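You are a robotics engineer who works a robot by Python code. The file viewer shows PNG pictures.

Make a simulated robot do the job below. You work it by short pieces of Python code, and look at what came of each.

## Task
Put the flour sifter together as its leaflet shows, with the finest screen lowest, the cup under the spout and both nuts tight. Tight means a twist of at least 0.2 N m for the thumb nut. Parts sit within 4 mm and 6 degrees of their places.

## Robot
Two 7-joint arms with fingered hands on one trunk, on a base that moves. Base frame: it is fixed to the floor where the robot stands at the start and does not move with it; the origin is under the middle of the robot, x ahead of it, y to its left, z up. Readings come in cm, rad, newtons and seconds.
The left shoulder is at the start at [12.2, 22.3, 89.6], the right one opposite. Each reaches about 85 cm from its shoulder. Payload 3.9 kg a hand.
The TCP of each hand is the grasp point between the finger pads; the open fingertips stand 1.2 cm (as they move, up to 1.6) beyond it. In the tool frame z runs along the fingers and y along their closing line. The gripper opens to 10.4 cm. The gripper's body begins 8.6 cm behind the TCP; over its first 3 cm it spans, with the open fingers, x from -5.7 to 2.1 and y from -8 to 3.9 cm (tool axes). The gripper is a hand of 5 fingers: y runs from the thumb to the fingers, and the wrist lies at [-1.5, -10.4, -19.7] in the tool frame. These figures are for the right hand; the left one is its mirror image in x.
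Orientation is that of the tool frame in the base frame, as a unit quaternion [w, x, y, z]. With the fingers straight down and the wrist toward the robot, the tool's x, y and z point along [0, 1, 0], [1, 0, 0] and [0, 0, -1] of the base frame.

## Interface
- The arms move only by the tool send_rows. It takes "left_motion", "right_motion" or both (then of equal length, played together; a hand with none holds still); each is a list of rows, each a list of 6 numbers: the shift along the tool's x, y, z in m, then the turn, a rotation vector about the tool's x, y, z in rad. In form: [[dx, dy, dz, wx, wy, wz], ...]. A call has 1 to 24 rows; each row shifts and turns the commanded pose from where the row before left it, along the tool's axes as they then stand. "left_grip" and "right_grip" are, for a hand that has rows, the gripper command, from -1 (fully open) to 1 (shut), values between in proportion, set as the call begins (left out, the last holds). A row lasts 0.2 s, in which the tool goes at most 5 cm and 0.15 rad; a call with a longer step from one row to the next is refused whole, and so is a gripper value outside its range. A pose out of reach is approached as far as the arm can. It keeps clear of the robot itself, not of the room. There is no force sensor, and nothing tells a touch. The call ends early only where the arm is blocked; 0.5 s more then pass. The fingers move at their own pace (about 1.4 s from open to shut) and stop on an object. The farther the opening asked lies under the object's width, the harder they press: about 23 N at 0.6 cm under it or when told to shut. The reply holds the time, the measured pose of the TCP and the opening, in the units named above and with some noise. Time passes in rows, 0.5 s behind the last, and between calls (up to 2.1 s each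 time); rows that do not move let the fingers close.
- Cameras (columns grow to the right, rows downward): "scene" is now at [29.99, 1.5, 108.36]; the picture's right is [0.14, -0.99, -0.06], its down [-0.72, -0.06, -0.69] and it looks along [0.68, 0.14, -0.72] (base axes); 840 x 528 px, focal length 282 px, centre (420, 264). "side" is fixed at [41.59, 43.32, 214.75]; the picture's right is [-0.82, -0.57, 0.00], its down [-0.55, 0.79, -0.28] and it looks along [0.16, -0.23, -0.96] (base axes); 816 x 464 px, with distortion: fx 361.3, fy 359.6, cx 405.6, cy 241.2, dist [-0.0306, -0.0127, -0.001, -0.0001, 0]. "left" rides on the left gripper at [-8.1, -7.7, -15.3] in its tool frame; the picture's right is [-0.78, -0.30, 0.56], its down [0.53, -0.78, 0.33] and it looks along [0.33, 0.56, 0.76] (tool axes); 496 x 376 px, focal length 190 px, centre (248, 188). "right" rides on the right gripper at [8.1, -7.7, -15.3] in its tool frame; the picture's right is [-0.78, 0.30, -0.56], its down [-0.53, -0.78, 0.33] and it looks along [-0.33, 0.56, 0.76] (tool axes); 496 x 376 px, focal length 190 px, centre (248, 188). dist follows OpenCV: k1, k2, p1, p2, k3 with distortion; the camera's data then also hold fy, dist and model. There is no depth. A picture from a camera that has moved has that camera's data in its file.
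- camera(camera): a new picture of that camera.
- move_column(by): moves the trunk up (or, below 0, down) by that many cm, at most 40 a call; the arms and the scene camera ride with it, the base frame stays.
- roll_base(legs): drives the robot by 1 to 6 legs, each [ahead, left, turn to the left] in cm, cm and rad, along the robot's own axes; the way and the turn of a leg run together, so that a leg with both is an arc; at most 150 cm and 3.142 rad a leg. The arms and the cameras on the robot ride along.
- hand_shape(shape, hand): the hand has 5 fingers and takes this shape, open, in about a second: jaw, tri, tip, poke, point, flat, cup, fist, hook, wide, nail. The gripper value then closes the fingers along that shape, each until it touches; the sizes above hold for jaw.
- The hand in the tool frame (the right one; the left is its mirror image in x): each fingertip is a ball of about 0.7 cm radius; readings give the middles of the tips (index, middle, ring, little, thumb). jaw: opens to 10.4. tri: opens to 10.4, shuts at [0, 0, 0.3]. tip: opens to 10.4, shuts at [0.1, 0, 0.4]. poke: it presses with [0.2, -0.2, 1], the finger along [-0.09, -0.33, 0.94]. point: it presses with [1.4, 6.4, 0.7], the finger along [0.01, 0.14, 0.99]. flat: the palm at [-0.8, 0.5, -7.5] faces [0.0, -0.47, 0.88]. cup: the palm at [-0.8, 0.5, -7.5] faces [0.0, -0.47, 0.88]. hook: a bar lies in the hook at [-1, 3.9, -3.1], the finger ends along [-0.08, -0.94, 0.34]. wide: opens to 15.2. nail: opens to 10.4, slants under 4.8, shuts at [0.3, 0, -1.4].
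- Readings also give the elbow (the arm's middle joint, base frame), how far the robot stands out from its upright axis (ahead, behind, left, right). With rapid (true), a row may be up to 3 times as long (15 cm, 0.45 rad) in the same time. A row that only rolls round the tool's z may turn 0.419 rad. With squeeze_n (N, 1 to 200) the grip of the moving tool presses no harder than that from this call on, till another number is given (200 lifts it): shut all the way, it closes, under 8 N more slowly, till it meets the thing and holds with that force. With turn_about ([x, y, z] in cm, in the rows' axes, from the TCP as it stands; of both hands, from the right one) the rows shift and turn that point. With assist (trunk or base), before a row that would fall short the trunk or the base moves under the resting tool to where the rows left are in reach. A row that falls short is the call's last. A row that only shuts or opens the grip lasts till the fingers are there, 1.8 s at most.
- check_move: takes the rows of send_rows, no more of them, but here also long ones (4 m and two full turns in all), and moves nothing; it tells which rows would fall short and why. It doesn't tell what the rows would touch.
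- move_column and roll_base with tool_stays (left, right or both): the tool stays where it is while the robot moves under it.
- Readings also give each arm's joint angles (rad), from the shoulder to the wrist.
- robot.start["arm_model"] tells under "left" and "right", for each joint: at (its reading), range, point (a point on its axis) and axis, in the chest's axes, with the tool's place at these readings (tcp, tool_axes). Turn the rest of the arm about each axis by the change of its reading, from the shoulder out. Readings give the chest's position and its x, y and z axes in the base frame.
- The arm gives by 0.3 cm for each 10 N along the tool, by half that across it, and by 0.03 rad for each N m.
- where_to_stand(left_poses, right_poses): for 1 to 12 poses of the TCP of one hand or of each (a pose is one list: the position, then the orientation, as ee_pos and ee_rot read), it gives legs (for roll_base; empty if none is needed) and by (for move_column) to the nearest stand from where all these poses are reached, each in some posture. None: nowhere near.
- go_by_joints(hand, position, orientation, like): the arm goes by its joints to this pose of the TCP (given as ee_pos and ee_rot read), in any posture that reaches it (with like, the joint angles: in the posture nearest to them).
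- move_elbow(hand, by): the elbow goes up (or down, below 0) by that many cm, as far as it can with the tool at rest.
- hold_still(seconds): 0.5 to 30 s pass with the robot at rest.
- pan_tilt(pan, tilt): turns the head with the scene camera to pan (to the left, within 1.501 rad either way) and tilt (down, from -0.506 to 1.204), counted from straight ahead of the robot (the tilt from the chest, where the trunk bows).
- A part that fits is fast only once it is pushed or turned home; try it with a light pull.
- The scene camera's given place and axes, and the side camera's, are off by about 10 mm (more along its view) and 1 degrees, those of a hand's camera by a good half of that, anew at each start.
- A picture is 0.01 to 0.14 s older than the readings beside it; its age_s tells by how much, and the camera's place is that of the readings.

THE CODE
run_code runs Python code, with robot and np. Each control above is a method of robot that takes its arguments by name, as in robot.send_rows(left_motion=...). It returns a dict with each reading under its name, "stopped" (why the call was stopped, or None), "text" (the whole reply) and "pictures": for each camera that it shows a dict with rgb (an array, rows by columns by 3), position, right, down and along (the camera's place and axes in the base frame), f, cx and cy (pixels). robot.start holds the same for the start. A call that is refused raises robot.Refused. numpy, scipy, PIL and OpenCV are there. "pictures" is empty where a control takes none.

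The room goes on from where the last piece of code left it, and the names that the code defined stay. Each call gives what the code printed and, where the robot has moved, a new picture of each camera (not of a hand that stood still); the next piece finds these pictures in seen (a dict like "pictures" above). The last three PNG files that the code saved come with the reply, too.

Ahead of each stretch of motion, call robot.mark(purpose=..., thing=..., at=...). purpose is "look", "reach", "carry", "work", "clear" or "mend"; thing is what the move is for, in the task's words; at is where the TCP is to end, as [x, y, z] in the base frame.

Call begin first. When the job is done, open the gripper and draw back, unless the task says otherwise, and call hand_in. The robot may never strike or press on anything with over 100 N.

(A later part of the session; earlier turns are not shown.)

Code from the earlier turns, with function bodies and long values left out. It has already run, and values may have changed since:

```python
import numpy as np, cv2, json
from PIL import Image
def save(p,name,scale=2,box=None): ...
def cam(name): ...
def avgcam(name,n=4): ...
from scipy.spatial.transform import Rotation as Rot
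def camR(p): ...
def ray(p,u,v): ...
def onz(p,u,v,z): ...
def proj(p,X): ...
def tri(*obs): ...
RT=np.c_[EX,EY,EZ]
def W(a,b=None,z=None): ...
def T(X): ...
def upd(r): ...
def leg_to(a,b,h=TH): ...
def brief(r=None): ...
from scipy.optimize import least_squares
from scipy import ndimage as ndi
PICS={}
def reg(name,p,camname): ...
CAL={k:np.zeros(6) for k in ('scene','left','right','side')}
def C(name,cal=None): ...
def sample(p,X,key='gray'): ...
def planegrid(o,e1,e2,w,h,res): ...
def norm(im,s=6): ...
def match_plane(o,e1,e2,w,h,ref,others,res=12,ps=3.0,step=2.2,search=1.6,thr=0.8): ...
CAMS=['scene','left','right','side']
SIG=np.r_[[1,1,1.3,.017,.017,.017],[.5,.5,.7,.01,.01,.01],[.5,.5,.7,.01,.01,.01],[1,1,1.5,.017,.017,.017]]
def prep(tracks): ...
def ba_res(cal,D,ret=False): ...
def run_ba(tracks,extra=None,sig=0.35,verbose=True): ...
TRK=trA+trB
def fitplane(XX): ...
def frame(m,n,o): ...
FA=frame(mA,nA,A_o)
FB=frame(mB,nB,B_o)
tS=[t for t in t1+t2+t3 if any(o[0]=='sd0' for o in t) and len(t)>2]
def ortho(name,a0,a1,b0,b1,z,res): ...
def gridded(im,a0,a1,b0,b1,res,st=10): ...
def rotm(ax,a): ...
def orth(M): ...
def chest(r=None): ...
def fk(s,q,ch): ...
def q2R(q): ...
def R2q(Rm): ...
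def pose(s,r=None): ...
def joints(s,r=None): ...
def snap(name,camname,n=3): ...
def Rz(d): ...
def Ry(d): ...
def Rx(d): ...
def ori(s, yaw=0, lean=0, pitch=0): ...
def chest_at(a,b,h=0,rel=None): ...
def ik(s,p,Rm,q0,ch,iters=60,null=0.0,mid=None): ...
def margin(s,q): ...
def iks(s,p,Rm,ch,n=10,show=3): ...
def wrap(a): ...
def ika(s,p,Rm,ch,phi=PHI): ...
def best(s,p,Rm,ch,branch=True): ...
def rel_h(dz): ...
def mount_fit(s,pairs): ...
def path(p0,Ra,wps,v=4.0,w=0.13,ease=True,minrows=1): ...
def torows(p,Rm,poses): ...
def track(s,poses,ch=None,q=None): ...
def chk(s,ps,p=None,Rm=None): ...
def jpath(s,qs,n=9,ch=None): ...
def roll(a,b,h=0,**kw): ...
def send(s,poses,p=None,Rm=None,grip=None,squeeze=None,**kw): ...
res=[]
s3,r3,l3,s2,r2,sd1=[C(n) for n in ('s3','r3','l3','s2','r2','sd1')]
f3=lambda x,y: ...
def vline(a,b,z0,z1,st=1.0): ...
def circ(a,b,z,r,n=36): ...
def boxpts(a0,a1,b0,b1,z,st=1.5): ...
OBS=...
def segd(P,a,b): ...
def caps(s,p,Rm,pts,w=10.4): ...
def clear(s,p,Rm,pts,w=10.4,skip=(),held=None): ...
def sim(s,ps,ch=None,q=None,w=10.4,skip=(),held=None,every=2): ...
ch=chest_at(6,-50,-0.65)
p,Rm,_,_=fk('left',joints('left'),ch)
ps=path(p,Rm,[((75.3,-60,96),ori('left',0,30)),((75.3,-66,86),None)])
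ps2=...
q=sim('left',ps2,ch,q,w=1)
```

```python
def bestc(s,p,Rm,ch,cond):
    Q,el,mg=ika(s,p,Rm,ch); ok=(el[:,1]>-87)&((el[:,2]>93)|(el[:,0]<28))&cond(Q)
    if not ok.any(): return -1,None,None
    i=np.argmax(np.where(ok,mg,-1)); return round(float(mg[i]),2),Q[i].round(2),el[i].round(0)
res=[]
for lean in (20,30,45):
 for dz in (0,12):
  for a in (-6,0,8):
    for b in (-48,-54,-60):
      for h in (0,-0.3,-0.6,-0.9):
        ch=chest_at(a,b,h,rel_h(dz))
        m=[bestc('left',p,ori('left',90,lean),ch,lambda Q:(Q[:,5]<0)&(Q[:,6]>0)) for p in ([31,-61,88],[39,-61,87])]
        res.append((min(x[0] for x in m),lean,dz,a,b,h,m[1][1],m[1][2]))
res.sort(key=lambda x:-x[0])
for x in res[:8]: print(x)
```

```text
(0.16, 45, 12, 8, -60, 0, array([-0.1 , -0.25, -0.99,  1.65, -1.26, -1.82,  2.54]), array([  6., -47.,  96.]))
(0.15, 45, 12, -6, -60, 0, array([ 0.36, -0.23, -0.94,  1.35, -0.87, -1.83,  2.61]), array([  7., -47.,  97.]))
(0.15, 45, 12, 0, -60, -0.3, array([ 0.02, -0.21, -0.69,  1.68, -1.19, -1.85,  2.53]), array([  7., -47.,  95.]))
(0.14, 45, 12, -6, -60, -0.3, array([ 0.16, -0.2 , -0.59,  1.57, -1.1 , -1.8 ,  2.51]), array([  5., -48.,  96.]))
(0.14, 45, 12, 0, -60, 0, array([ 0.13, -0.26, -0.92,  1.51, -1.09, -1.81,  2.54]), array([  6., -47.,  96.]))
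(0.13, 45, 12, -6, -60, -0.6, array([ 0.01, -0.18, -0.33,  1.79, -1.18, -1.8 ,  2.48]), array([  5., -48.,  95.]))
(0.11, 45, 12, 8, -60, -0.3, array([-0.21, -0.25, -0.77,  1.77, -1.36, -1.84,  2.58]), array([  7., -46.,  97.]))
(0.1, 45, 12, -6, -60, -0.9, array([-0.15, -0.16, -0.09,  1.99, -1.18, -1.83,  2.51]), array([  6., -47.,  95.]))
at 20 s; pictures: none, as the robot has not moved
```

```python
def jsim(s,q0,q1,ch=None,n=11):
    ch=ch or chest(); a=fk(s,q0,ch)[0]; b=fk(s,q1,ch)[0]
    for x in np.linspace(0,1,n):
        p,Rm,pts,_=fk(s,q0+(q1-q0)*x,ch); print('%.1f'%x,p.round(0),Rm[:,2].round(1),'dev %.0f'%segd(p[None],a,b)[0],'%.1f %s-%s'%clear(s,p,Rm,pts)[0])
qm=np.array([1.75,0.85,-1.35,1.5,-2.05,0.8,-2.0])
jsim('left',joints('left'),qm)
ST1=(6,-50,-0.65); ch=chest_at(*ST1)
p,Rm,_,_=fk('left',qm,ch); print(p,Rm)
ps=path(p,Rm,[((75.3,-62,96),ori('left',0,30)),((75.3,-66,86),None)])
q=sim('left',ps,ch,qm,w=4)
ps2=path(*ps[-1],[((74,-65,98),ori('left',3,30)),((62,-65,114),ori('left',25,30)),((44,-66,116),ori('left',60,30)),((31,-63,106),ori('left',85,30)),((29,-61,88),ori('left',90,30)),((39,-61,88),None)])
q=sim('left',ps2,ch,q,w=1)
```

```text
0.0 [ 71. -19. 115.] [ 0. -0. -1.] dev 0 11.4 upper-leafA
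0.1 [ 79. -18. 119.] [ 0.4  0.  -0.9] dev 2 11.2 upper-leafA
0.2 [ 84. -17. 126.] [ 0.8  0.1 -0.6] dev 8 11.1 upper-leafA
0.3 [ 86. -16. 134.] [ 1.   0.2 -0.1] dev 16 11.0 upper-leafA
0.4 [ 84. -17. 141.] [0.9 0.1 0.5] dev 23 10.9 upper-leafA
0.5 [ 80. -19. 145.] [ 0.6 -0.1  0.8] dev 27 10.8 upper-leafA
0.6 [ 76. -22. 144.] [ 0.1 -0.4  0.9] dev 27 10.8 upper-leafA
0.7 [ 73. -25. 140.] [-0.2 -0.7  0.6] dev 24 10.8 upper-leafA
0.8 [ 73. -26. 132.] [-0.3 -1.   0.2] dev 18 10.8 upper-leafA
0.9 [ 76. -23. 124.] [-0.1 -0.9 -0.4] dev 9 10.9 upper-leafA
1.0 [ 82. -17. 118.] [ 0.2 -0.6 -0.8] dev 0 10.6 fore-leafA
[ 72.391 -73.507 118.181] [[ 0.535  0.841  0.081]
 [ 0.669 -0.363 -0.649]
 [-0.516  0.401 -0.757]]
0 [ 73. -71. 116.] [ 1.74  0.91 -1.38  1.55 -2.06  0.81 -1.96]  el [ 54. -27. 118.] 13.7 upper-grodR
2 [ 74. -66. 109.] [ 1.68  1.04 -1.43  1.64 -2.09  0.84 -1.82]  el [ 53. -23. 116.] 11.4 upper-grodL
4 [ 75. -63. 102.] [ 1.6   1.07 -1.48  1.64 -2.15  0.88 -1.67]  el [ 52. -22. 115.] 9.8 upper-grodL
6 [ 75. -62.  95.] [ 1.52  1.02 -1.54  1.59 -2.21  0.9  -1.52]  el [ 53. -23. 113.] 7.8 ring-rollers
8 [ 75. -65.  88.] [ 1.4   0.91 -1.58  1.48 -2.35  0.79 -1.4 ]  el [ 53. -27. 110.] 3.7 little-rollers
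9 [ 75. -66.  86.] [ 1.37  0.87 -1.59  1.44 -2.38  0.77 -1.37]  el [ 53. -28. 109.] 3.7 fore-grodR
0 [ 75. -66.  88.] [ 1.41  0.89 -1.59  1.47 -2.35  0.81 -1.38]  el [ 53. -27. 110.] 2.8 little-rollers
2 [ 74. -65.  96.] [ 1.55  0.94 -1.57  1.58 -2.25  0.97 -1.41]  el [ 53. -26. 114.] 8.0 little-rollers
4 [ 72. -65. 102.] [ 1.7   0.94 -1.56  1.68 -2.21  1.19 -1.31]  el [ 53. -26. 117.] 12.6 upper-grodR
6 [ 68. -65. 110.] [ 1.89  0.88 -1.58  1.8  -2.13  1.47 -1.12]  el [ 53. -27. 121.] 14.6 fore-rodL
8 [ 62. -65. 114.] [ 2.1   0.79 -1.68  1.89 -1.99  1.67 -0.87]  el [ 52. -29. 126.] 15.7 wrist-rodL
10 [ 56. -65. 115.] [ 2.34  0.58 -1.89  1.94 -1.74  1.78 -0.46]  el [ 49. -34. 133.] 12.0 thumb-rodR
12 [ 48. -66. 116.] [ 2.54  0.3  -2.01  1.92 -1.37  1.8  -0.11]  el [ 42. -39. 140.] 7.9 ring-rodR
14 [ 42. -66. 116.] [ 2.63  0.08 -2.02  1.86 -1.06  1.83  0.15]  el [ 37. -44. 142.] 8.0 thumb-rodR
16 [ 35. -64. 111.] [ 2.6  -0.07 -1.97  1.89 -0.84  1.81  0.5 ]  el [ 34. -48. 142.] 9.8 index-rodR
18 [ 31. -63. 105.] [ 2.46 -0.17 -1.95  1.91 -0.75  1.75  0.81]  el [ 35. -53. 138.] 12.9 thumb-rodR
20 [ 30. -62.  97.] [ 2.2  -0.24 -2.01  1.96 -0.9   1.65  1.04]  el [ 37. -57. 132.] 8.8 index-sring
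22 [ 29. -61.  89.] [ 1.89 -0.26 -2.08  1.92 -1.1   1.67  1.22]  el [ 40. -60. 123.] 8.8 index-sring
24 [ 32. -61.  88.] [ 1.85 -0.17 -2.1   1.91 -1.17  1.7   1.18]  el [ 42. -58. 121.] 6.6 index-sring
26 [ 39. -61.  88.] [ 1.89 -0.03 -2.17  1.89 -1.26  1.7   1.01]  el [ 45. -55. 123.] 0.6 index-sring
at 20 s; pictures: none, as the robot has not moved
```

```python
def dev(s,q0,q1,ch=None):
    ch=ch or chest(); P=np.array([fk(s,q0+(q1-q0)*x,ch)[0] for x in np.linspace(0,1,13)]); return segd(P,P[0],P[-1]).max(),P[:,0].max(),P[:,2].min()
q0=joints('left'); ch1=chest_at(*ST1); res=[]
for q6 in (0.35,0.5,0.65,0.8):
  for q5 in (-1.7,-2.0,-2.3):
    for q3 in (-1.3,-1.55,-1.75):
      for q4 in (1.4,1.7):
       for q7 in (-1.5,-2.0):
        q1=np.array([1.7,0.95,q3,q4,q5,q6,q7]); d=dev('left',q0,q1); p1,R1_,_,_=fk('left',q1,ch1)
        res.append((d[0],d[1:],q1,p1,R1_[:,2]))
res=[x for x in res if x[0]<18.5]; res.sort(key=lambda x:x[3][2])
for x in res[:12]: print('%.1f'%x[0],np.round(x[1]),x[2],x[3].round(0),x[4].round(1))
```

```text
18.1 [ 89. 115.] [ 1.7   0.95 -1.3   1.4  -2.    0.35 -1.5 ] [ 77. -70. 128.] [-0.  -1.  -0.2]
16.2 [ 89. 115.] [ 1.7   0.95 -1.3   1.4  -1.7   0.35 -1.5 ] [ 75. -71. 128.] [-0.1 -1.  -0. ]
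at 20 s; pictures: none, as the robot has not moved
```

```python
q1=np.array([1.7,0.88,-1.3,1.45,-1.7,0.35,-1.5]); print(dev('left',joints('left'),q1))
p1,R1_,_,_=fk('left',q1,chest()); print(p1, fk('left',q1,ch1)[0])
robot.mark(purpose="reach",thing="cup",at=W(75.3,-66,86).tolist())
try:
    r=upd(robot.go_by_joints(hand='left',position=W(p1).tolist(),orientation=R2q(RT@R1_),like=q1.tolist())); brief()
    if abs(joints('left')-q1).max()<0.4:
        roll(*ST1); brief()
except robot.Refused as e: print('refused',e)
```

```text
(np.float64(16.93432030963309), np.float64(87.59620143749453), np.float64(114.7003119506249))
[ 80.212 -19.513 128.299] [ 70.209 -75.758 128.299]
t 24.9 robot a,b [12.104 -7.365] h -0.124 trunk [-26.8, 12.3] out [73.5, 38.5, 52.9, 40.7] head [-0.002, 0.749]
  left T [ 80.125 -19.454 128.25 ] w 10.39 jaw q [2.269, 0.819, -2.192, 1.459, -1.822, -0.066, -0.953] elbowT [ 51.669  24.404 128.39 ]
  right T [ -4.014 -31.914  34.52 ] w 10.37 jaw q [-0.237, 0.38, -0.641, 0.763, 0.431, -0.483, 0.581] elbowT [ -6.659 -34.955  85.07 ]
at 25 s; pictures: scene, left, side
```

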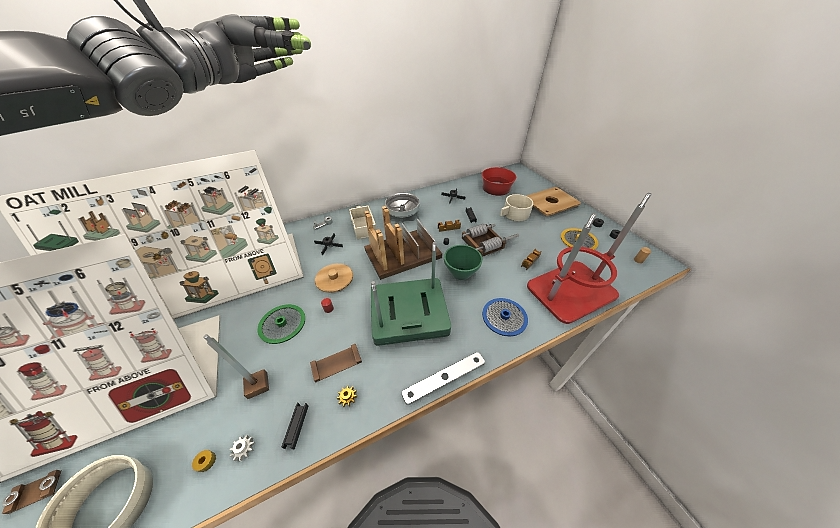

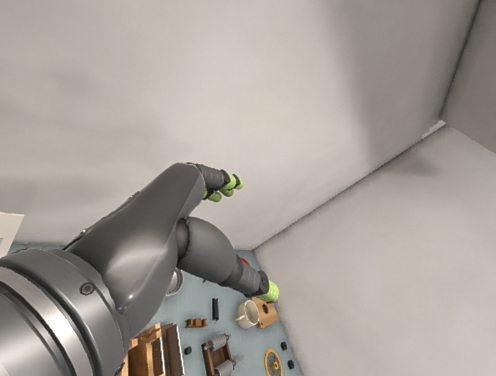

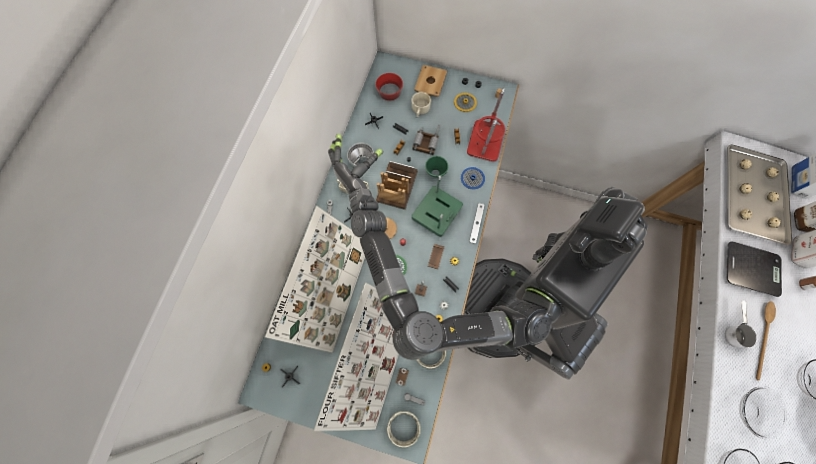

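```python
qm=joints('left'); p,Rm,_,_=fk('left',qm,ch1); print(p)
ps=path(p,Rm,[((75.3,-62,98),ori('left',0,30)),((75.3,-66,86),None)])
q=sim('left',ps,ch1,qm,w=4,every=3)
if q[5]>0.3:
    roll(*ST1); brief()
    snap('s4','scene',5); snap('l4','left',3)
    save(PICS['s4'],'a.png',4,(200,130,560,440))
```

```text
[ 70.032 -75.556 128.443]
0 [ 71. -74. 127.] [ 2.35  0.83 -2.33  1.49 -1.98 -0.09 -0.78]  el [ 50. -26. 130.] 19.6 index-wallR
2 [ 72. -68. 120.] [ 2.49  0.88 -2.57  1.57 -2.86 -0.08  0.25] ERR0.246 el [ 49. -23. 131.] 22.2 fore-rodL
3 [ 73. -66. 116.] [ 2.43  0.92 -2.57  1.57 -2.86 -0.06  0.3 ] ERR0.410 el [ 49. -23. 129.] 20.6 fore-grodR
4 [ 74. -65. 113.] [ 2.36  0.95 -2.57  1.58 -2.86 -0.02  0.25] ERR0.465 el [ 50. -22. 127.] 17.9 fore-grodR
5 [ 74. -63. 109.] [ 2.44  0.96 -2.57  1.68 -1.63  0.09 -1.42] ERR0.268 el [ 49. -21. 128.] 19.0 fore-rodL
6 [ 75. -63. 106.] [ 2.13  1.06 -2.15  1.62 -1.81  0.56 -1.52]  el [ 51. -21. 123.] 16.5 fore-grodR
9 [ 75. -62.  95.] [ 1.75  1.   -1.87  1.59 -2.15  0.79 -1.42]  el [ 53. -24. 117.] 7.8 ring-rollers
12 [ 75. -66.  86.] [ 1.48  0.86 -1.75  1.44 -2.36  0.72 -1.29]  el [ 54. -28. 111.] 3.8 little-rollers
t 28.0 robot a,b [  5.745 -49.944] h -0.328 trunk [-26.9, 12.3] out [73.4, 38.5, 52.9, 40.7] head [-0.002, 0.749]
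  left T [ 70.089 -75.722 128.24 ] w 10.39 jaw q [2.272, 0.819, -2.196, 1.461, -1.82, -0.066, -0.951] elbowT [ 50.781 -27.297 128.58 ]
  right T [-15.037 -71.15   34.58 ] w 10.37 jaw q [-0.237, 0.38, -0.641, 0.764, 0.431, -0.483, 0.581] elbowT [-17.837 -73.486  85.18 ]
at 28 s; pictures: scene, right, left, side, a.png
```

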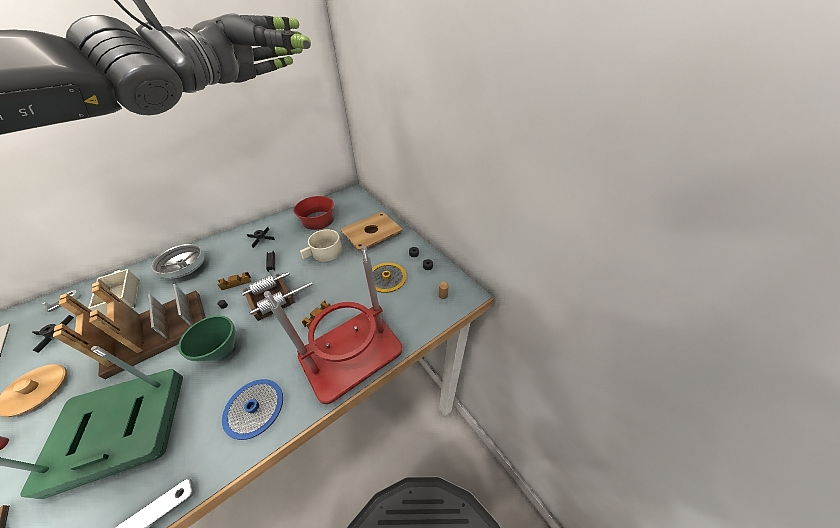

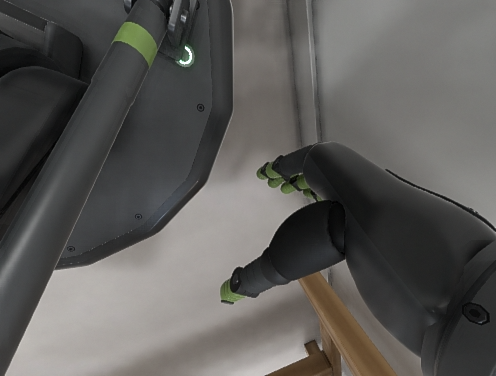

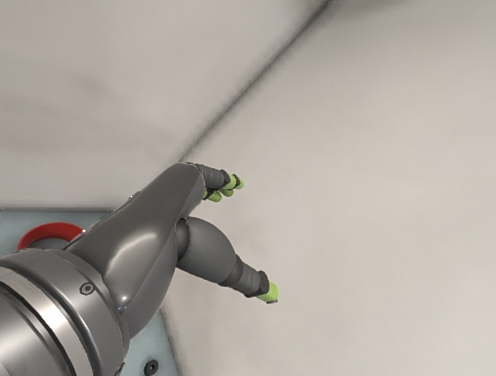

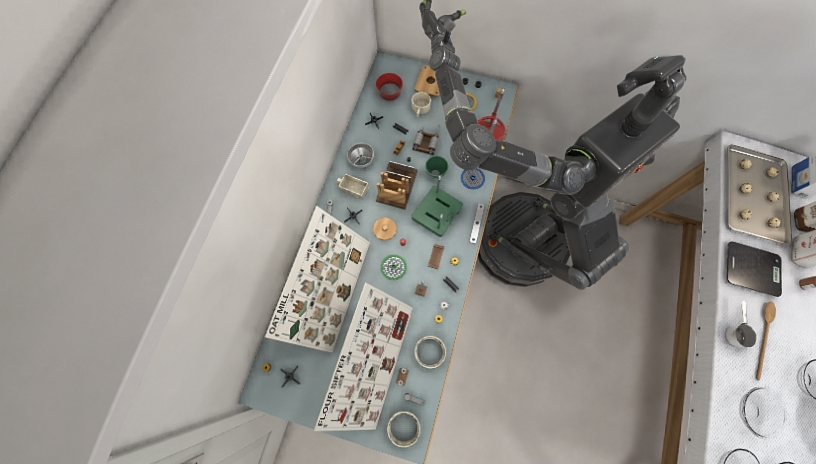

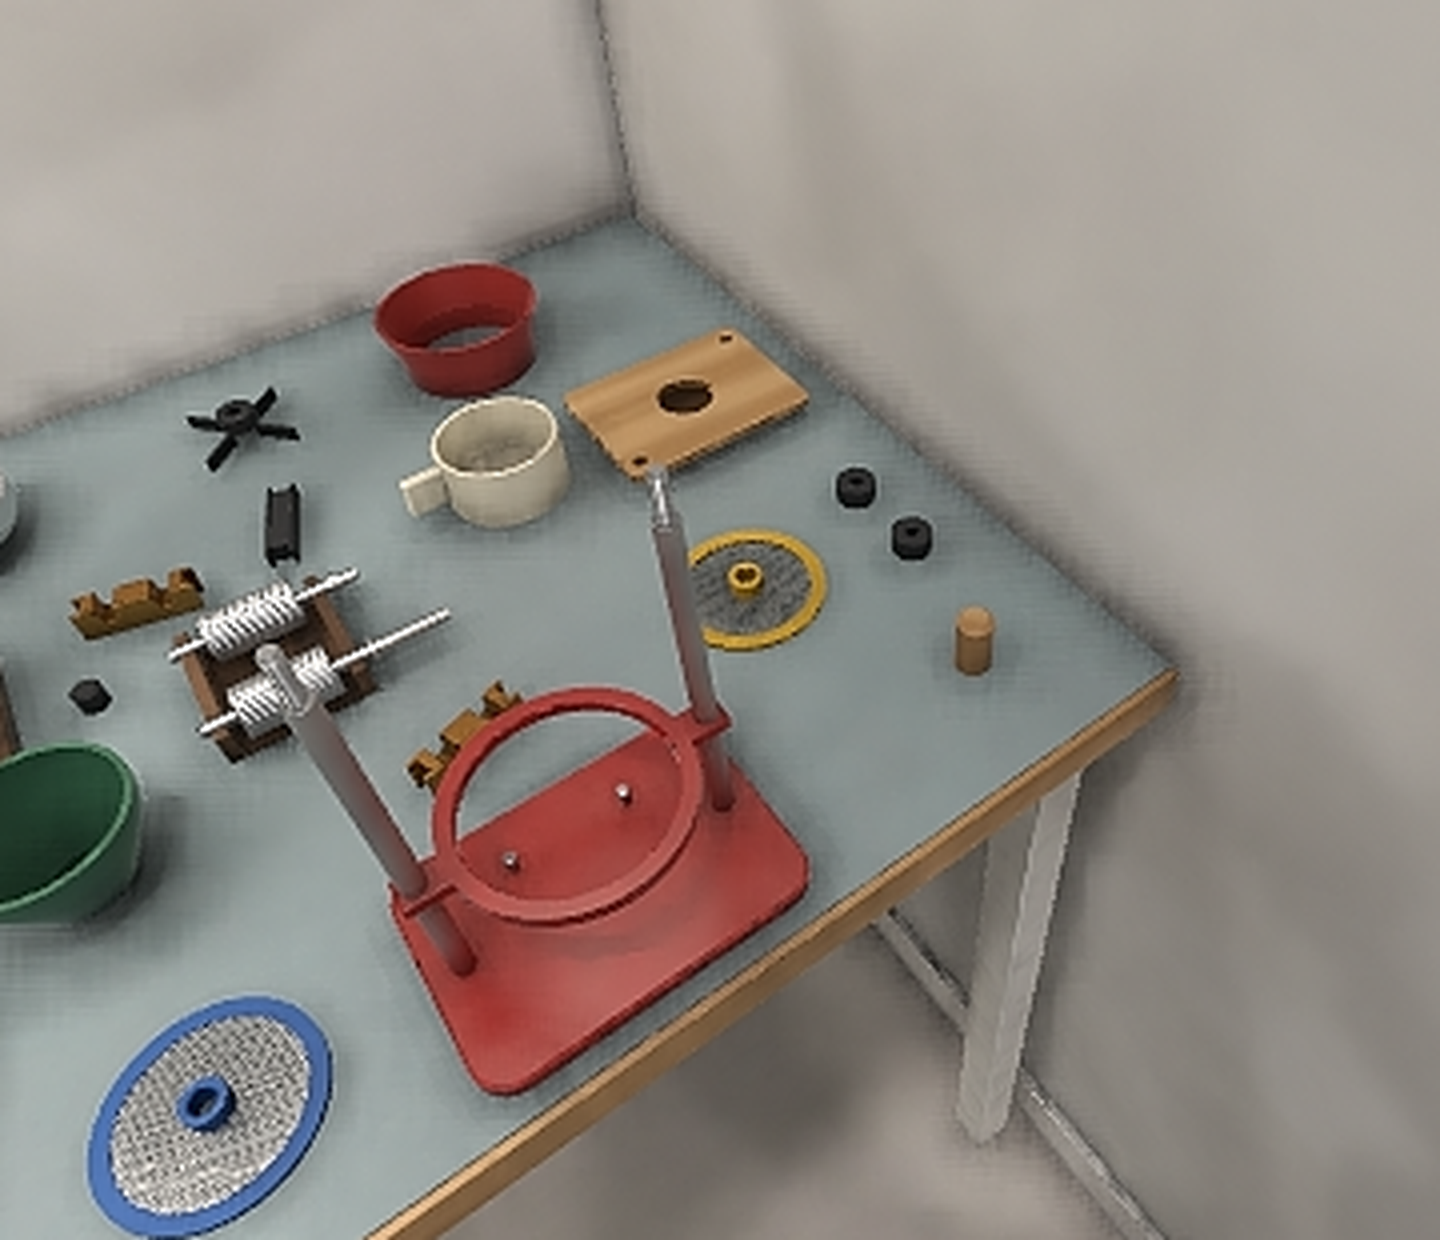

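```python
tA,_=match_plane(*FA,46,33,'L2b',['s2','s3','r2','l3','L1','L3'],ps=4,step=2.5,search=1.0)
tB,_=match_plane(*FB,46,33,'sc0',['s2','s3','r2','l3','L1'],ps=4,step=2.5,search=1.0)
TRK2=TRK+tS+[t for t in tA+tB if len(t)>2]
cal,X2=run_ba(TRK2); CAL.update(cal)
def circle(c,r,n=72,t0=0,t1=360,Rm=None):
    t=np.radians(np.linspace(t0,t1,n)); P=np.c_[r*np.cos(t),r*np.sin(t),np.zeros(n)]
    return (P if Rm is None else P@Rm.T)+np.array(c,float)
def line(a,b,n=20): return np.linspace(np.array(a,float),np.array(b,float),n)
def silh(cam_,a,b,r,n=20,r2=None):
    """two silhouette lines of a cylinder from a to b"""
    a=np.array(a,float);b=np.array(b,float); ax=(b-a)/np.linalg.norm(b-a); v=a-cam_['position']; v-=ax*(v@ax); D=np.linalg.norm(v); v/=D; w=np.cross(ax,v); k=r/D; r2=r if r2 is None else r2
    return [line(a+r*(sg*w*np.sqrt(1-k*k)-v*k),b+r2*(sg*w*np.sqrt(1-k*k)-v*k),n) for sg in (1,-1)]
def azim(cam_,c): d=cam_['position']-np.array(c,float); return np.degrees(np.arctan2(d[1],d[0]))
def overlay(name,curves,scale=None,box=None,size=700,pad=12,col=(255,0,255),pts=None,gamma=1.0):
    c=C(name) if isinstance(name,str) else name; uv=[np.atleast_2d(proj(c,k)) for k in curves]
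    if box is None:
        A=np.vstack(uv); lo=A.min(0)-pad; hi=A.max(0)+pad; m=(lo+hi)/2; h=max(hi-lo)/2; box=(m[0]-h,m[1]-h,m[0]+h,m[1]+h)
    box=[int(round(x)) for x in box]; scale=scale or size/max(box[2]-box[0],box[3]-box[1])
    im=Image.fromarray(c['rgb']).crop(box); im=np.array(im.resize((int(round(im.width*scale)),int(round(im.height*scale))),Image.BICUBIC))
    if gamma!=1: im=(255*(im/255.)**gamma).astype(np.uint8)
    for k in uv:
        for x,y in (k-box[:2])*scale: cv2.circle(im,(int(round(x*16-8)),int(round(y*16-8))),18,col,-1,cv2.LINE_AA,4)
    if pts is not None:
        for x,y in (np.atleast_2d(pts)-box[:2])*scale: cv2.drawMarker(im,(int(x),int(y)),(0,255,255),0,9,1)
    cv2.putText(im,'%s %d,%d x%.2f'%(name if isinstance(name,str) else '',box[0],box[1],scale),(4,14),0,0.5,(255,255,0),1)
    return im
def mosaic(ims,fn='a.png',cols=2):
    H=max(i.shape[0] for i in ims);Wd=max(i.shape[1] for i in ims); rows=int(np.ceil(len(ims)/cols)); M=np.zeros((rows*H,min(cols,len(ims))*Wd,3),np.uint8)
    for k,i in enumerate(ims): M[k//cols*H:k//cols*H+i.shape[0],k%cols*Wd:k%cols*Wd+i.shape[1]]=i
    Image.fromarray(M).save(fn)
def edges(c,curves,w,ridge=False,thr=4):
    out=[]; F=c['rgb'].astype(np.float32); H,Wd=F.shape[:2]; ts=np.arange(-w-1.5,w+1.51,0.25)
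    for k in curves:
        uv=proj(c,k); tg=np.gradient(uv,axis=0); tg/=np.linalg.norm(tg,axis=1)[:,None]+1e-9; nr=np.c_[-tg[:,1],tg[:,0]]
        prof=0
        for o in (-0.7,0,0.7):
            G=(uv[:,None]+o*tg[:,None]+ts[None,:,None]*nr[:,None]-0.5).astype(np.float32); prof=prof+cv2.remap(F,G[...,0],G[...,1],cv2.INTER_CUBIC)/3
        if ridge: g=np.clip(-ridge*ndi.gaussian_filter1d(prof.mean(2),3,axis=1,order=2)*16,0,None)
        else: g=np.linalg.norm(ndi.gaussian_filter1d(prof,1.6,axis=1,order=1)*4,axis=2)/1.73
        pk=(g[:,1:-1]>=g[:,:-2])&(g[:,1:-1]>g[:,2:])&(abs(ts[1:-1])<=w); sc_=np.where(pk,g[:,1:-1]*np.exp(-0.5*(ts[1:-1]/w)**2),0); j=sc_.argmax(1)+1; i=np.arange(len(uv))
        den=g[i,j-1]-2*g[i,j]+g[i,j+1]; d=ts[j]+0.125*(g[i,j-1]-g[i,j+1])/np.where(abs(den)<1e-9,1,den)
        ok=(sc_.max(1)>thr)&(uv[:,0]>2)&(uv[:,0]<Wd-2)&(uv[:,1]>2)&(uv[:,1]<H-2)
        if 'mask' in c: ok&=~c['mask'][np.clip(uv[:,1].astype(int),0,H-1),np.clip(uv[:,0].astype(int),0,Wd-1)]
        out.append((uv+d[:,None]*nr,nr,ok))
    return [np.concatenate(x) for x in zip(*out)]
def fit(model,x0,views,ws=(3,2,1.2,1.0),prior=None,ridge=False,show='a.png',cols=2,size=700,verbose=True,gamma=1.0,thr=4):
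    cs=[C(v) if isinstance(v,str) else v for v in views]; x0=np.array(x0,float); x=x0.copy(); pr=np.full(len(x),3.) if prior is None else np.array(prior,float)
    for w in ws:
        E=[edges(c,model(x,c),w,ridge,thr) for c in cs]
        def raw(x): return [(((proj(c,np.vstack(model(x,c)))-e[0])*e[1]).sum(1))[e[2]] for c,e in zip(cs,E)]
        def fun(x):
            e=np.concatenate(raw(x))/(0.25*w+0.05); return np.r_[np.sign(e)*np.sqrt(np.log1p(e*e)),(x-x0)/pr]
        s=least_squares(fun,x,x_scale=np.minimum(pr,1)); x=s.x
    if verbose: print('fit',x,'+-',np.sqrt(np.diag(np.linalg.inv(s.jac.T@s.jac))),'res',[('%.2f/%d'%(np.median(abs(e)) if len(e) else 9,len(e))) for e in raw(x)])
    if show: mosaic([overlay(v,[k[::2] for k in model(x,c)],size=size,gamma=gamma) for v,c in zip(views,cs)],show,cols)
    return x
f4=lambda x,y:(200+x/4,130+y/4); s3,s4=C('s3'),C('s4'); g3=lambda x,y:(515+x/8,180+y/8)
print('rodL top',tri((s4,*f4(271,657)),(s3,*g3(626,277))),'rodR top',tri((s4,*f4(657,474)),(s3,*g3(1071,109))))
print('rodL bot',tri((s4,*f4(463,968)),(s3,*g3(281,950))),'rodR bot',tri((s4,*f4(723,804)),(s3,*g3(637,780))))
print('pin R',tri((s4,*f4(624,791)),(s3,*g3(470,736))),'pinL',tri((s4,*f4(511,860)),(s3,*g3(314,806))))
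print('ring',tri((s4,*f4(567,800)),(s3,*g3(577,690))))
print('cup',tri((s4,*f4(494,435)),(s3,*f3(567,152)),(C('l3'),350+838/8,311/8)))
```

```text
scene [0.024 0.471 0.953] [0.634 0.019 0.717] +- [0.012 0.017 0.006] [0.009 0.008 0.004]
left [ 0.192 -0.971 -1.163] [ 0.086 -0.375  0.509] +- [0.026 0.025 0.015] [0.026 0.034 0.013]
right [-0.395 -0.035  0.81 ] [-0.329 -0.188 -0.098] +- [0.031 0.026 0.018] [0.026 0.022 0.023]
side [-0.166  0.169  1.075] [0.581 0.146 0.433] +- [0.253 0.202 0.082] [0.095 0.119 0.052]
{'L1': 0.06, 'L2': 0.08, 'L2b': 0.03, 'L3': 0.06, 'l3': 0.15, 'lf0': 0.16, 'lf1': 0.09, 'lf1b': 0.04, 'r2': 0.18, 'rt1': 0.16, 's2': 0.05, 's3': 0.07, 'sc0': 0.06, 'sc0b': 0.06, 'sd0': 0.05}
rodL top (array([ 44.62, -54.98, 106.31]), [0.03, 0.03]) rodR top (array([ 44.52, -68.95, 106.41]), [0.05, 0.05])
rodL bot (array([ 44.42, -54.84,  83.73]), [0.03, 0.03]) rodR bot (array([ 44.43, -68.86,  83.72]), [0.07, 0.07])
pin R (array([ 47.63, -65.08,  84.49]), [0.0, 0.0]) pinL (array([ 47.62, -58.88,  84.49]), [0.02, 0.02])
ring (array([ 44.24, -61.76,  91.26]), [0.07, 0.07])
cup (array([ 74.58, -70.62,  87.14]), [0.17, 0.27, 0.2])
at 28 s; pictures: none, as the robot has not moved
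```

```python
def scene_points(tracks):
    out=[]
    for t in tracks:
        so=[o for o in t if PICS[o[0]]['cam']=='scene']
        if len(so)<2: continue
        cs=[C(o[0]) for o in so]; 
        if np.ptp(np.array([c['position'] for c in cs]),axis=0).max()<15: continue
        A=np.zeros((3,3));b=np.zeros(3)
        for c,o in zip(cs,so):
            oo,d=ray(c,o[1],o[2]);M=np.eye(3)-np.outer(d,d);A+=M;b+=M@oo
        Xp=np.linalg.solve(A,b)
        if max(np.linalg.norm(proj(c,Xp)-o[1:]) for c,o in zip(cs,so))<0.25: out.append((Xp,t))
    return out
SP=scene_points(TRK2); print(len(SP))
for n in ('lf0','lf1','l3','rt1','r2','sd0'):
    D=[(Xp,o[1:]) for Xp,t in SP for o in t if o[0]==n]; Xp=np.array([d[0] for d in D]); uv=np.array([d[1] for d in D]); k=PICS[n]['cam']
    def fun(x):
        e=(proj(C(n,{k:x}),Xp)-uv).ravel()/0.15; return np.r_[np.sign(e)*np.sqrt(np.log1p(e*e)),x/[1,1,1,.02,.02,.02]]
    s=least_squares(fun,CAL[k]); sd_=np.sqrt(np.diag(np.linalg.inv(s.jac.T@s.jac)))
    print(n,len(D),s.x[:3],np.degrees(s.x[3:]),'+-',sd_[:3].round(2),'res',np.median(np.linalg.norm(proj(C(n,{k:s.x}),Xp)-uv,axis=1)).round(2))
```

```text
366
lf0 81 [ 0.114 -0.958 -1.036] [ 0.018 -0.329  0.455] +- [0.05 0.03 0.02] res 0.15
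lf1 79 [ 0.149 -0.943 -1.123] [ 0.092 -0.279  0.45 ] +- [0.03 0.04 0.03] res 0.19
l3 45 [ 0.07  -0.878 -1.015] [ 0.105 -0.4    0.412] +- [0.1  0.07 0.1 ] res 0.08
rt1 87 [-0.222  0.162  0.943] [-0.075 -0.462 -0.05 ] +- [0.02 0.03 0.02] res 0.11
r2 180 [-0.201  0.262  0.924] [-0.135 -0.38   0.067] +- [0.03 0.04 0.02] res 0.06
sd0 38 [0.174 0.095 1.117] [ 0.553 -0.051  0.358] +- [0.25 0.22 0.21] res 0.06
at 28 s; pictures: none, as the robot has not moved
```

```python
CAL['left']=np.r_[0.13,-0.945,-1.08,np.radians([0.07,-0.32,0.45])]; CAL['right']=np.r_[-0.21,0.2,0.935,np.radians([-0.1,-0.42,0.0])]
def m_stand(x,c):
    a,b,yaw,half,rr,zr,ro,ri,zp=x; u=Rz(yaw)@[0,1,0]; v=Rz(yaw)@[1,0,0]; o=np.array([a,b,0]); out=[]
    for sg in (1,-1):
        out+=silh(c,o+sg*half*u+[0,0,93],o+sg*half*u+[0,0,103.5],rr,24)
    az=azim(c,o)
    out+=[circle(o+[0,0,zr],ro,40,az+100,az+260),circle(o+[0,0,zr],ri,40,az-80,az+80)]
    return out
xs=fit(m_stand,[44.5,-61.9,0,7,0.6,91.4,5.3,4.6,83.7],['s3','s4'],size=800)
def m_cup(x,c):
    a,b,zt,ro,ri,zb,rb=x; az=azim(c,[a,b,0])
    return [circle([a,b,zt],ro,30,az+90,az+270),circle([a,b,zt],ri,60),circle([a,b,zb],rb,30,az-60,az+80)]+silh(c,[a,b,zt-0.5],[a,b,zb+0.5],ro,12,rb)
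xc=fit(m_cup,[74.7,-70.7,87.2,4.0,3.7,82.5,4.0],['s2','s3','s4','l3'],show='b.png',size=600,ws=(1.5,1.2,1,1),prior=[1,1,1,1,1,.1,1])
```

```text
fit [ 44.551 -61.947  -0.181   6.997   0.589  91.307   5.78    4.999  83.7  ] +- [0.007 0.006 0.061 0.006 0.004 0.024 0.018 0.014 3.   ] res ['0.07/166', '0.09/175']
fit [ 74.98  -70.933  86.898   3.876   3.84   82.36    3.894] +- [0.01  0.014 0.014 0.012 0.009 0.02  0.014] res ['0.31/141', '0.16/142', '0.26/143', '0.24/132']
at 28 s; pictures: a.png, b.png
```

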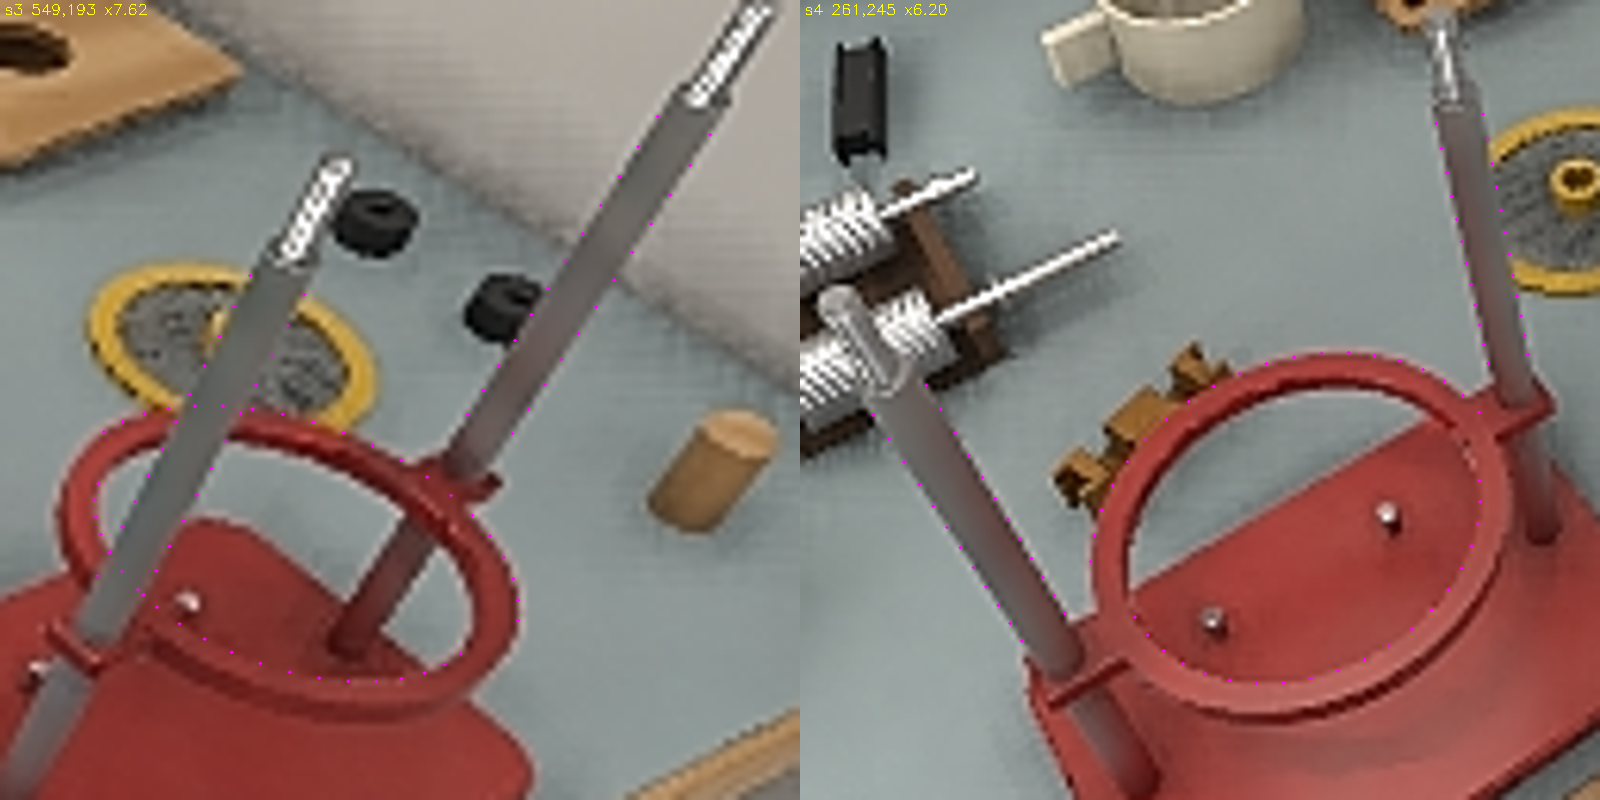

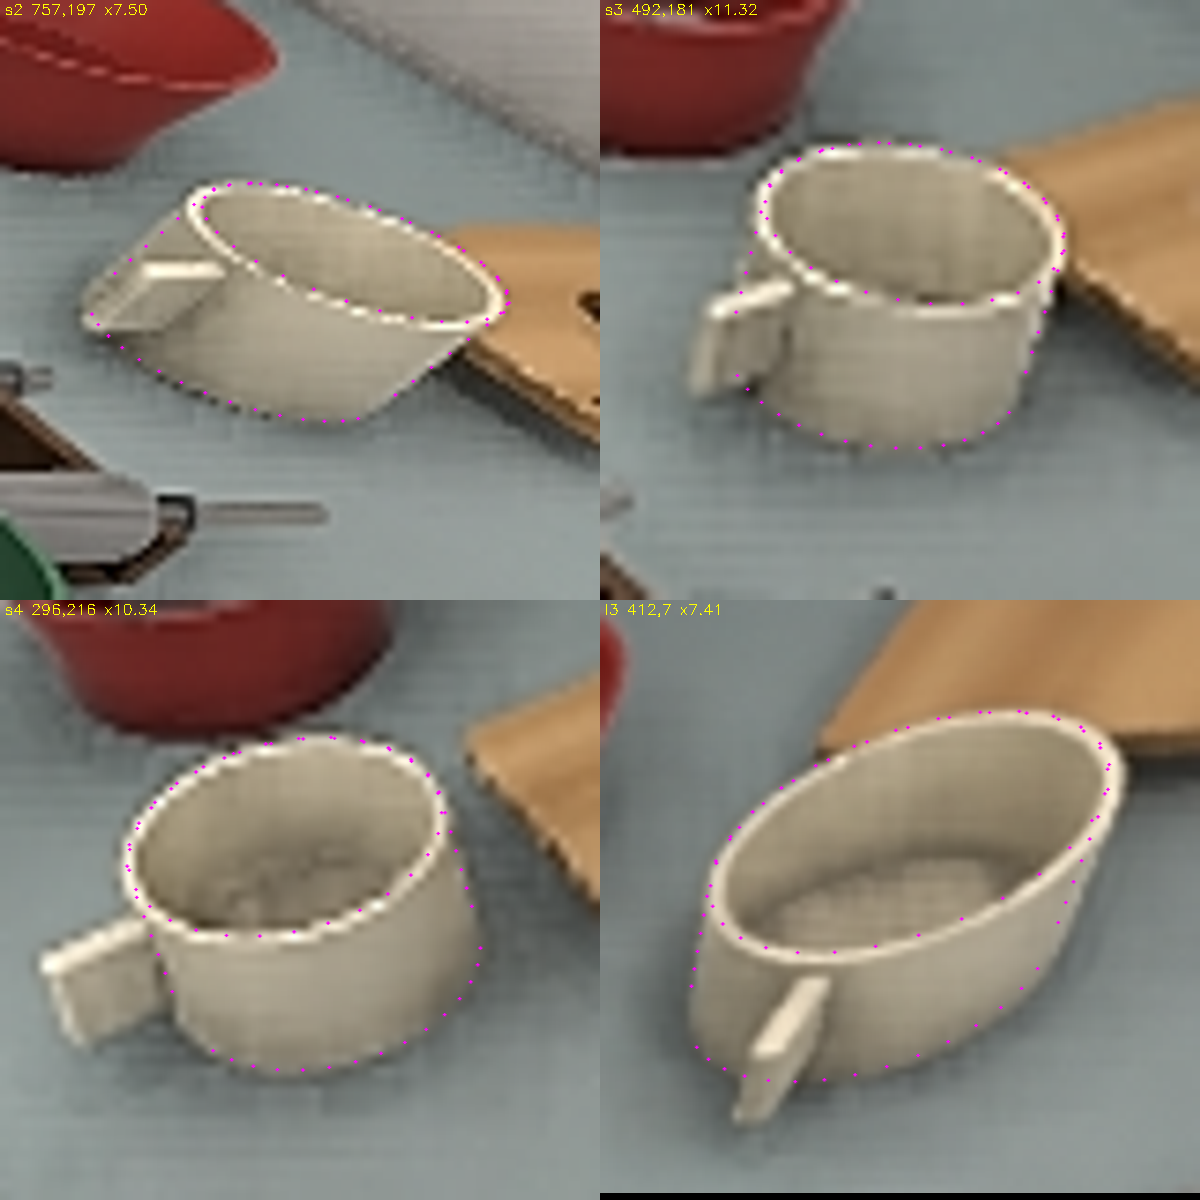

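```python
s2,s3,s4,l3=C('s2'),C('s3'),C('s4'),C('l3')
h3=lambda x,y:(s3,492+(x-600)/11.32,181+y/11.32); h4=lambda x,y:(s4,296+x/10.34,216+(y-600)/10.34); hl=lambda x,y:(l3,412+(x-600)/7.41,7+(y-600)/7.41)
print('end top',tri(h3(712,316),h4(46,966),hl(763,1053)),'root',tri(h3(791,287),h4(141,925),hl(818,982)),'end bot',tri(h3(699,393),h4(78,1044),hl(746,1120)))
def m_screen(x,c):
    a,b,zt,ro,zb,rh,zh,rb=x; az=azim(c,[a,b,0])
    return [circle([a,b,zt],ro,36,az+100,az+260),circle([a,b,zb],ro,36,az-75,az+75),circle([a,b,zt],ro,30,az-50,az+50),circle([a,b,zh],rh,16,az+100,az+260),circle([a,b,zh],rb,24)]
xb=fit(m_screen,[46,-43.1,82.85,4.85,82.45,0.95,84.0,0.55],['sc0','s2','s3','s4'],ws=(2,1.5,1,0.8),size=600)
```

```text
end top (array([ 74.68, -64.37,  86.24]), [0.13, 0.06, 0.09]) root (array([ 74.59, -66.76,  86.34]), [0.03, 0.05, 0.05]) end bot (array([ 74.66, -64.41,  83.72]), [0.03, 0.05, 0.07])
fit [ 45.814 -43.503  82.608   4.829  82.249   1.116  83.534   0.562] +- [0.005 0.008 0.007 0.004 0.009 0.011 0.008 0.006] res ['0.08/142', '0.10/142', '0.35/140', '0.35/121']
at 28 s; pictures: a.png
```

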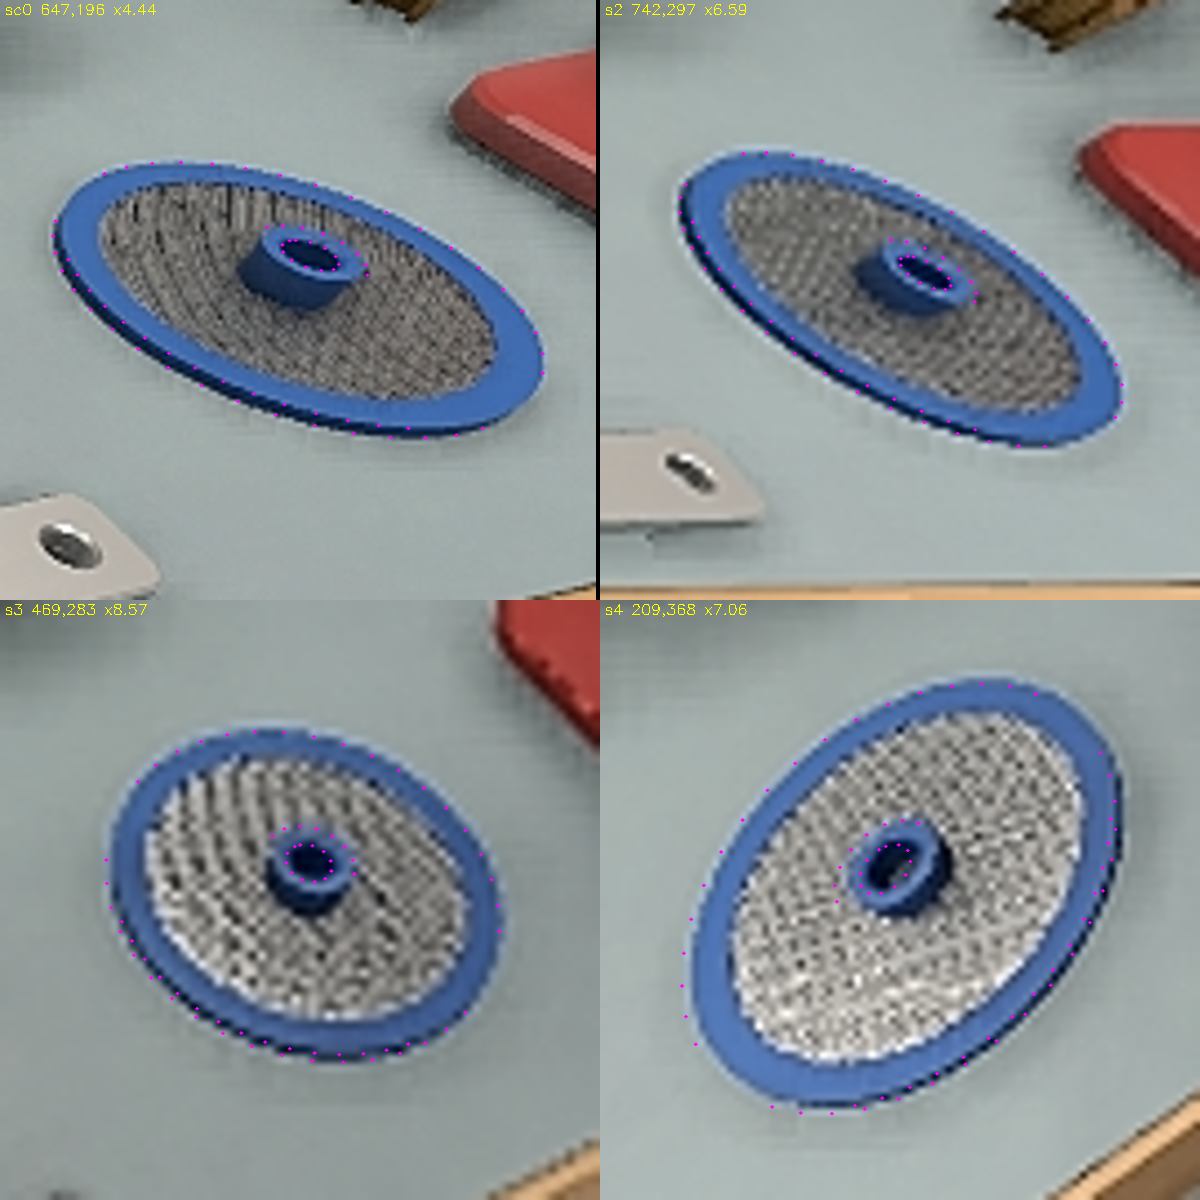

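```python
def m_disc(x,c,zt=82.7,ro=4.8,zb=82.35):
    a,b=x; az=azim(c,[a,b,0])
    return [circle([a,b,zt],ro,40,az+95,az+265),circle([a,b,zb],ro,40,az-80,az+80)]
tD=[]
for nm,x0,vs in (('blue',(45.8,-43.5),['sc0','s2','s3','s4','rt0','rt1','r3']),('green',(65.9,0.5),['sc0','L1','L2','L3','s2','s3','rt1','r2','lf0','l3']),('yellow',(57.1,-77.3),['s3','s4','r2','r3'])):
    t=[]
    for v in vs:
        x=fit(m_disc,x0,[v],ws=(3,2,1.2,1),show=None,verbose=False); print(nm,v,x); t.append((v,)+tuple(proj(C(v),[x[0],x[1],82.5])))
    tD.append(t)
```

```text
blue sc0 [ 45.742 -43.366]
blue s2 [ 45.758 -43.345]
blue s3 [ 45.764 -43.538]
blue s4 [ 45.731 -43.724]
blue rt0 [ 45.717 -43.531]
blue rt1 [ 45.744 -43.469]
blue r3 [ 45.663 -43.795]
green sc0 [65.549  0.365]
green L1 [65.563  0.43 ]
green L2 [65.644  0.677]
green L3 [65.547  0.724]
green s2 [65.613  0.586]
green s3 [65.646  0.38 ]
green rt1 [65.652  0.397]
green r2 [65.742  0.538]
green lf0 [65.728  0.318]
green l3 [65.706  0.234]
yellow s3 [ 56.459 -77.506]
yellow s4 [ 57.072 -77.614]
yellow r2 [ 57.085 -77.667]
yellow r3 [ 56.809 -78.277]
at 28 s; pictures: none, as the robot has not moved
```

```python
STOP={'sc0':'A','L1':'A','lf0':'A','rt0':'A','sc0b':'A','L2':'B','L2b':'B','L3':'B','lf1':'B','lf1b':'B','rt1':'B','s2':'B','r2':'B','s3':'C','r3':'C','l3':'C','s4':'D','l4':'D'}
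STOPXY={'A':(0.5,0),'B':(6.4,30.1),'C':(12.1,-7.4),'D':(5.75,-49.9)}
BASE={k:np.zeros(3) for k in STOPXY}
def C(name,cal=None):
    p=PICS[name]; cal=cal or {}; d=cal.get(p['cam'],CAL[p['cam']]); R0_=camR(p); Rm=RT.T@R0_@Rot.from_rotvec(d[3:]).as_matrix(); pos=RT.T@(p['position']+R0_@d[:3])
    k=STOP.get(name)
    if k is not None and p['cam']!='side':
        e=cal.get(k,BASE[k]); Z=rotm([0,0,1],e[2]); o=np.r_[STOPXY[k],0]; pos=Z@(pos-o)+o+[e[0],e[1],0]; Rm=Z@Rm
    q=dict(p); q['position']=pos; q['right'],q['down'],q['along']=Rm[:,0],Rm[:,1],Rm[:,2]
    return q
def run_ba2(tracks,stops,sig=0.2,extra=None,sb=(0.4,0.4,0.005)):
    D=prep(tracks); S_=np.r_[SIG,np.tile(sb,len(stops))]
    def un(x):
        d={k:x[6*i:6*i+6] for i,k in enumerate(CAMS)}; d.update({k:x[24+3*i:27+3*i] for i,k in enumerate(stops)}); return d
    def fun(x):
        cal=un(x*S_); e=ba_res(cal,D)/sig; e=np.sign(e)*np.sqrt(np.log1p(e*e)); return np.r_[e,x,extra(cal) if extra else []]
    s=least_squares(fun,np.r_[np.concatenate([CAL[k] for k in CAMS]),np.concatenate([BASE[k] for k in stops])]/S_)
    sd_=un(np.sqrt(np.diag(np.linalg.inv(s.jac.T@s.jac)))*S_); cal=un(s.x*S_); e,X=ba_res(cal,D,True)
    for k in CAMS: print(k,cal[k][:3],np.degrees(cal[k][3:]),'+-',sd_[k][:3].round(2))
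    for k in stops: print(k,cal[k][:2],np.degrees(cal[k][2]).round(3),'+-',sd_[k])
    print({n:round(float(np.median(np.linalg.norm(e[D[2]==i],axis=1))),2) for i,n in enumerate(D[0])})
    return cal,X,e
tD2=[[o for o in t if not(t is tD[2] and o[0] in('s3','r3'))] for t in tD]
s3o,s4o=C('s3'),C('s4')
tP=[[('s4',*f4(271,657)),('s3',*g3(626,277))],[('s4',*f4(657,474)),('s3',*g3(1071,109))],[('s4',*f4(624,791)),('s3',*g3(470,736))]]
cal,X2,e=run_ba2(TRK2+tD2*8+tP*3,['B','C','D'])
print(X2[len(TRK2):len(TRK2)+3],X2[-3:])
```

```text
scene [0.035 0.46  0.958] [0.647 0.034 0.719] +- [0.01 0.01 0.  ]
left [ 0.188 -0.996 -1.165] [ 0.108 -0.38   0.506] +- [0.02 0.02 0.01]
right [-0.376 -0.004  0.86 ] [-0.28  -0.195 -0.061] +- [0.02 0.02 0.01]
side [-0.129  0.151  1.025] [0.586 0.12  0.443] +- [0.15 0.12 0.05]
B [-0.004  0.001] 0.008 +- [0.006 0.017 0.   ]
C [0.032 0.016] 0.017 +- [0.008 0.018 0.   ]
D [ 0.076 -0.229] 0.406 +- [0.017 0.061 0.001]
{'L1': 0.06, 'L2': 0.07, 'L2b': 0.03, 'L3': 0.06, 'l3': 0.1, 'lf0': 0.17, 'lf1': 0.09, 'lf1b': 0.04, 'r2': 0.19, 'r3': 0.78, 'rt0': 0.4, 'rt1': 0.13, 's2': 0.06, 's3': 0.07, 's4': 0.04, 'sc0': 0.06, 'sc0b': 0.05, 'sd0': 0.05}
[[ 45.856 -43.663  82.344]
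 [ 65.861   0.41   82.292]
 [ 56.792 -77.248  83.207]] [[ 44.67  -54.961 106.348]
 [ 44.574 -68.871 106.504]
 [ 47.701 -65.017  84.616]]
at 28 s; pictures: none, as the robot has not moved
```

```python
STOP.clear()
def m_disc3(x,c):
    a,b,zb,th,ro=x; az=azim(c,[a,b,0])
    return [circle([a,b,zb+th],ro,40,az+95,az+265),circle([a,b,zb],ro,40,az-80,az+80)]
xb=fit(m_disc3,[45.85,-43.65,82.15,0.35,4.8],['sc0','s2','s3','s4'],ws=(3,2,1.5,1,0.8),size=500,prior=[1,1,1,0.1,1])
xg=fit(m_disc3,[65.85,0.4,82.15,0.35,4.8],['sc0','L1','L2','L3','s2','s3'],ws=(3,2,1.5,1,0.8),size=400,prior=[1,1,1,0.1,1],show='b.png',cols=3)
```

```text
fit [ 45.883 -43.673  82.123   0.362   4.849] +- [0.005 0.006 0.009 0.013 0.005] res ['0.09/80', '0.06/80', '0.08/80', '0.09/80']
fit [65.856  0.437 82.127  0.366  4.846] +- [0.006 0.004 0.007 0.01  0.005] res ['0.06/80', '0.06/80', '0.07/80', '0.07/80', '0.12/77', '0.09/80']
at 28 s; pictures: a.png, b.png
```

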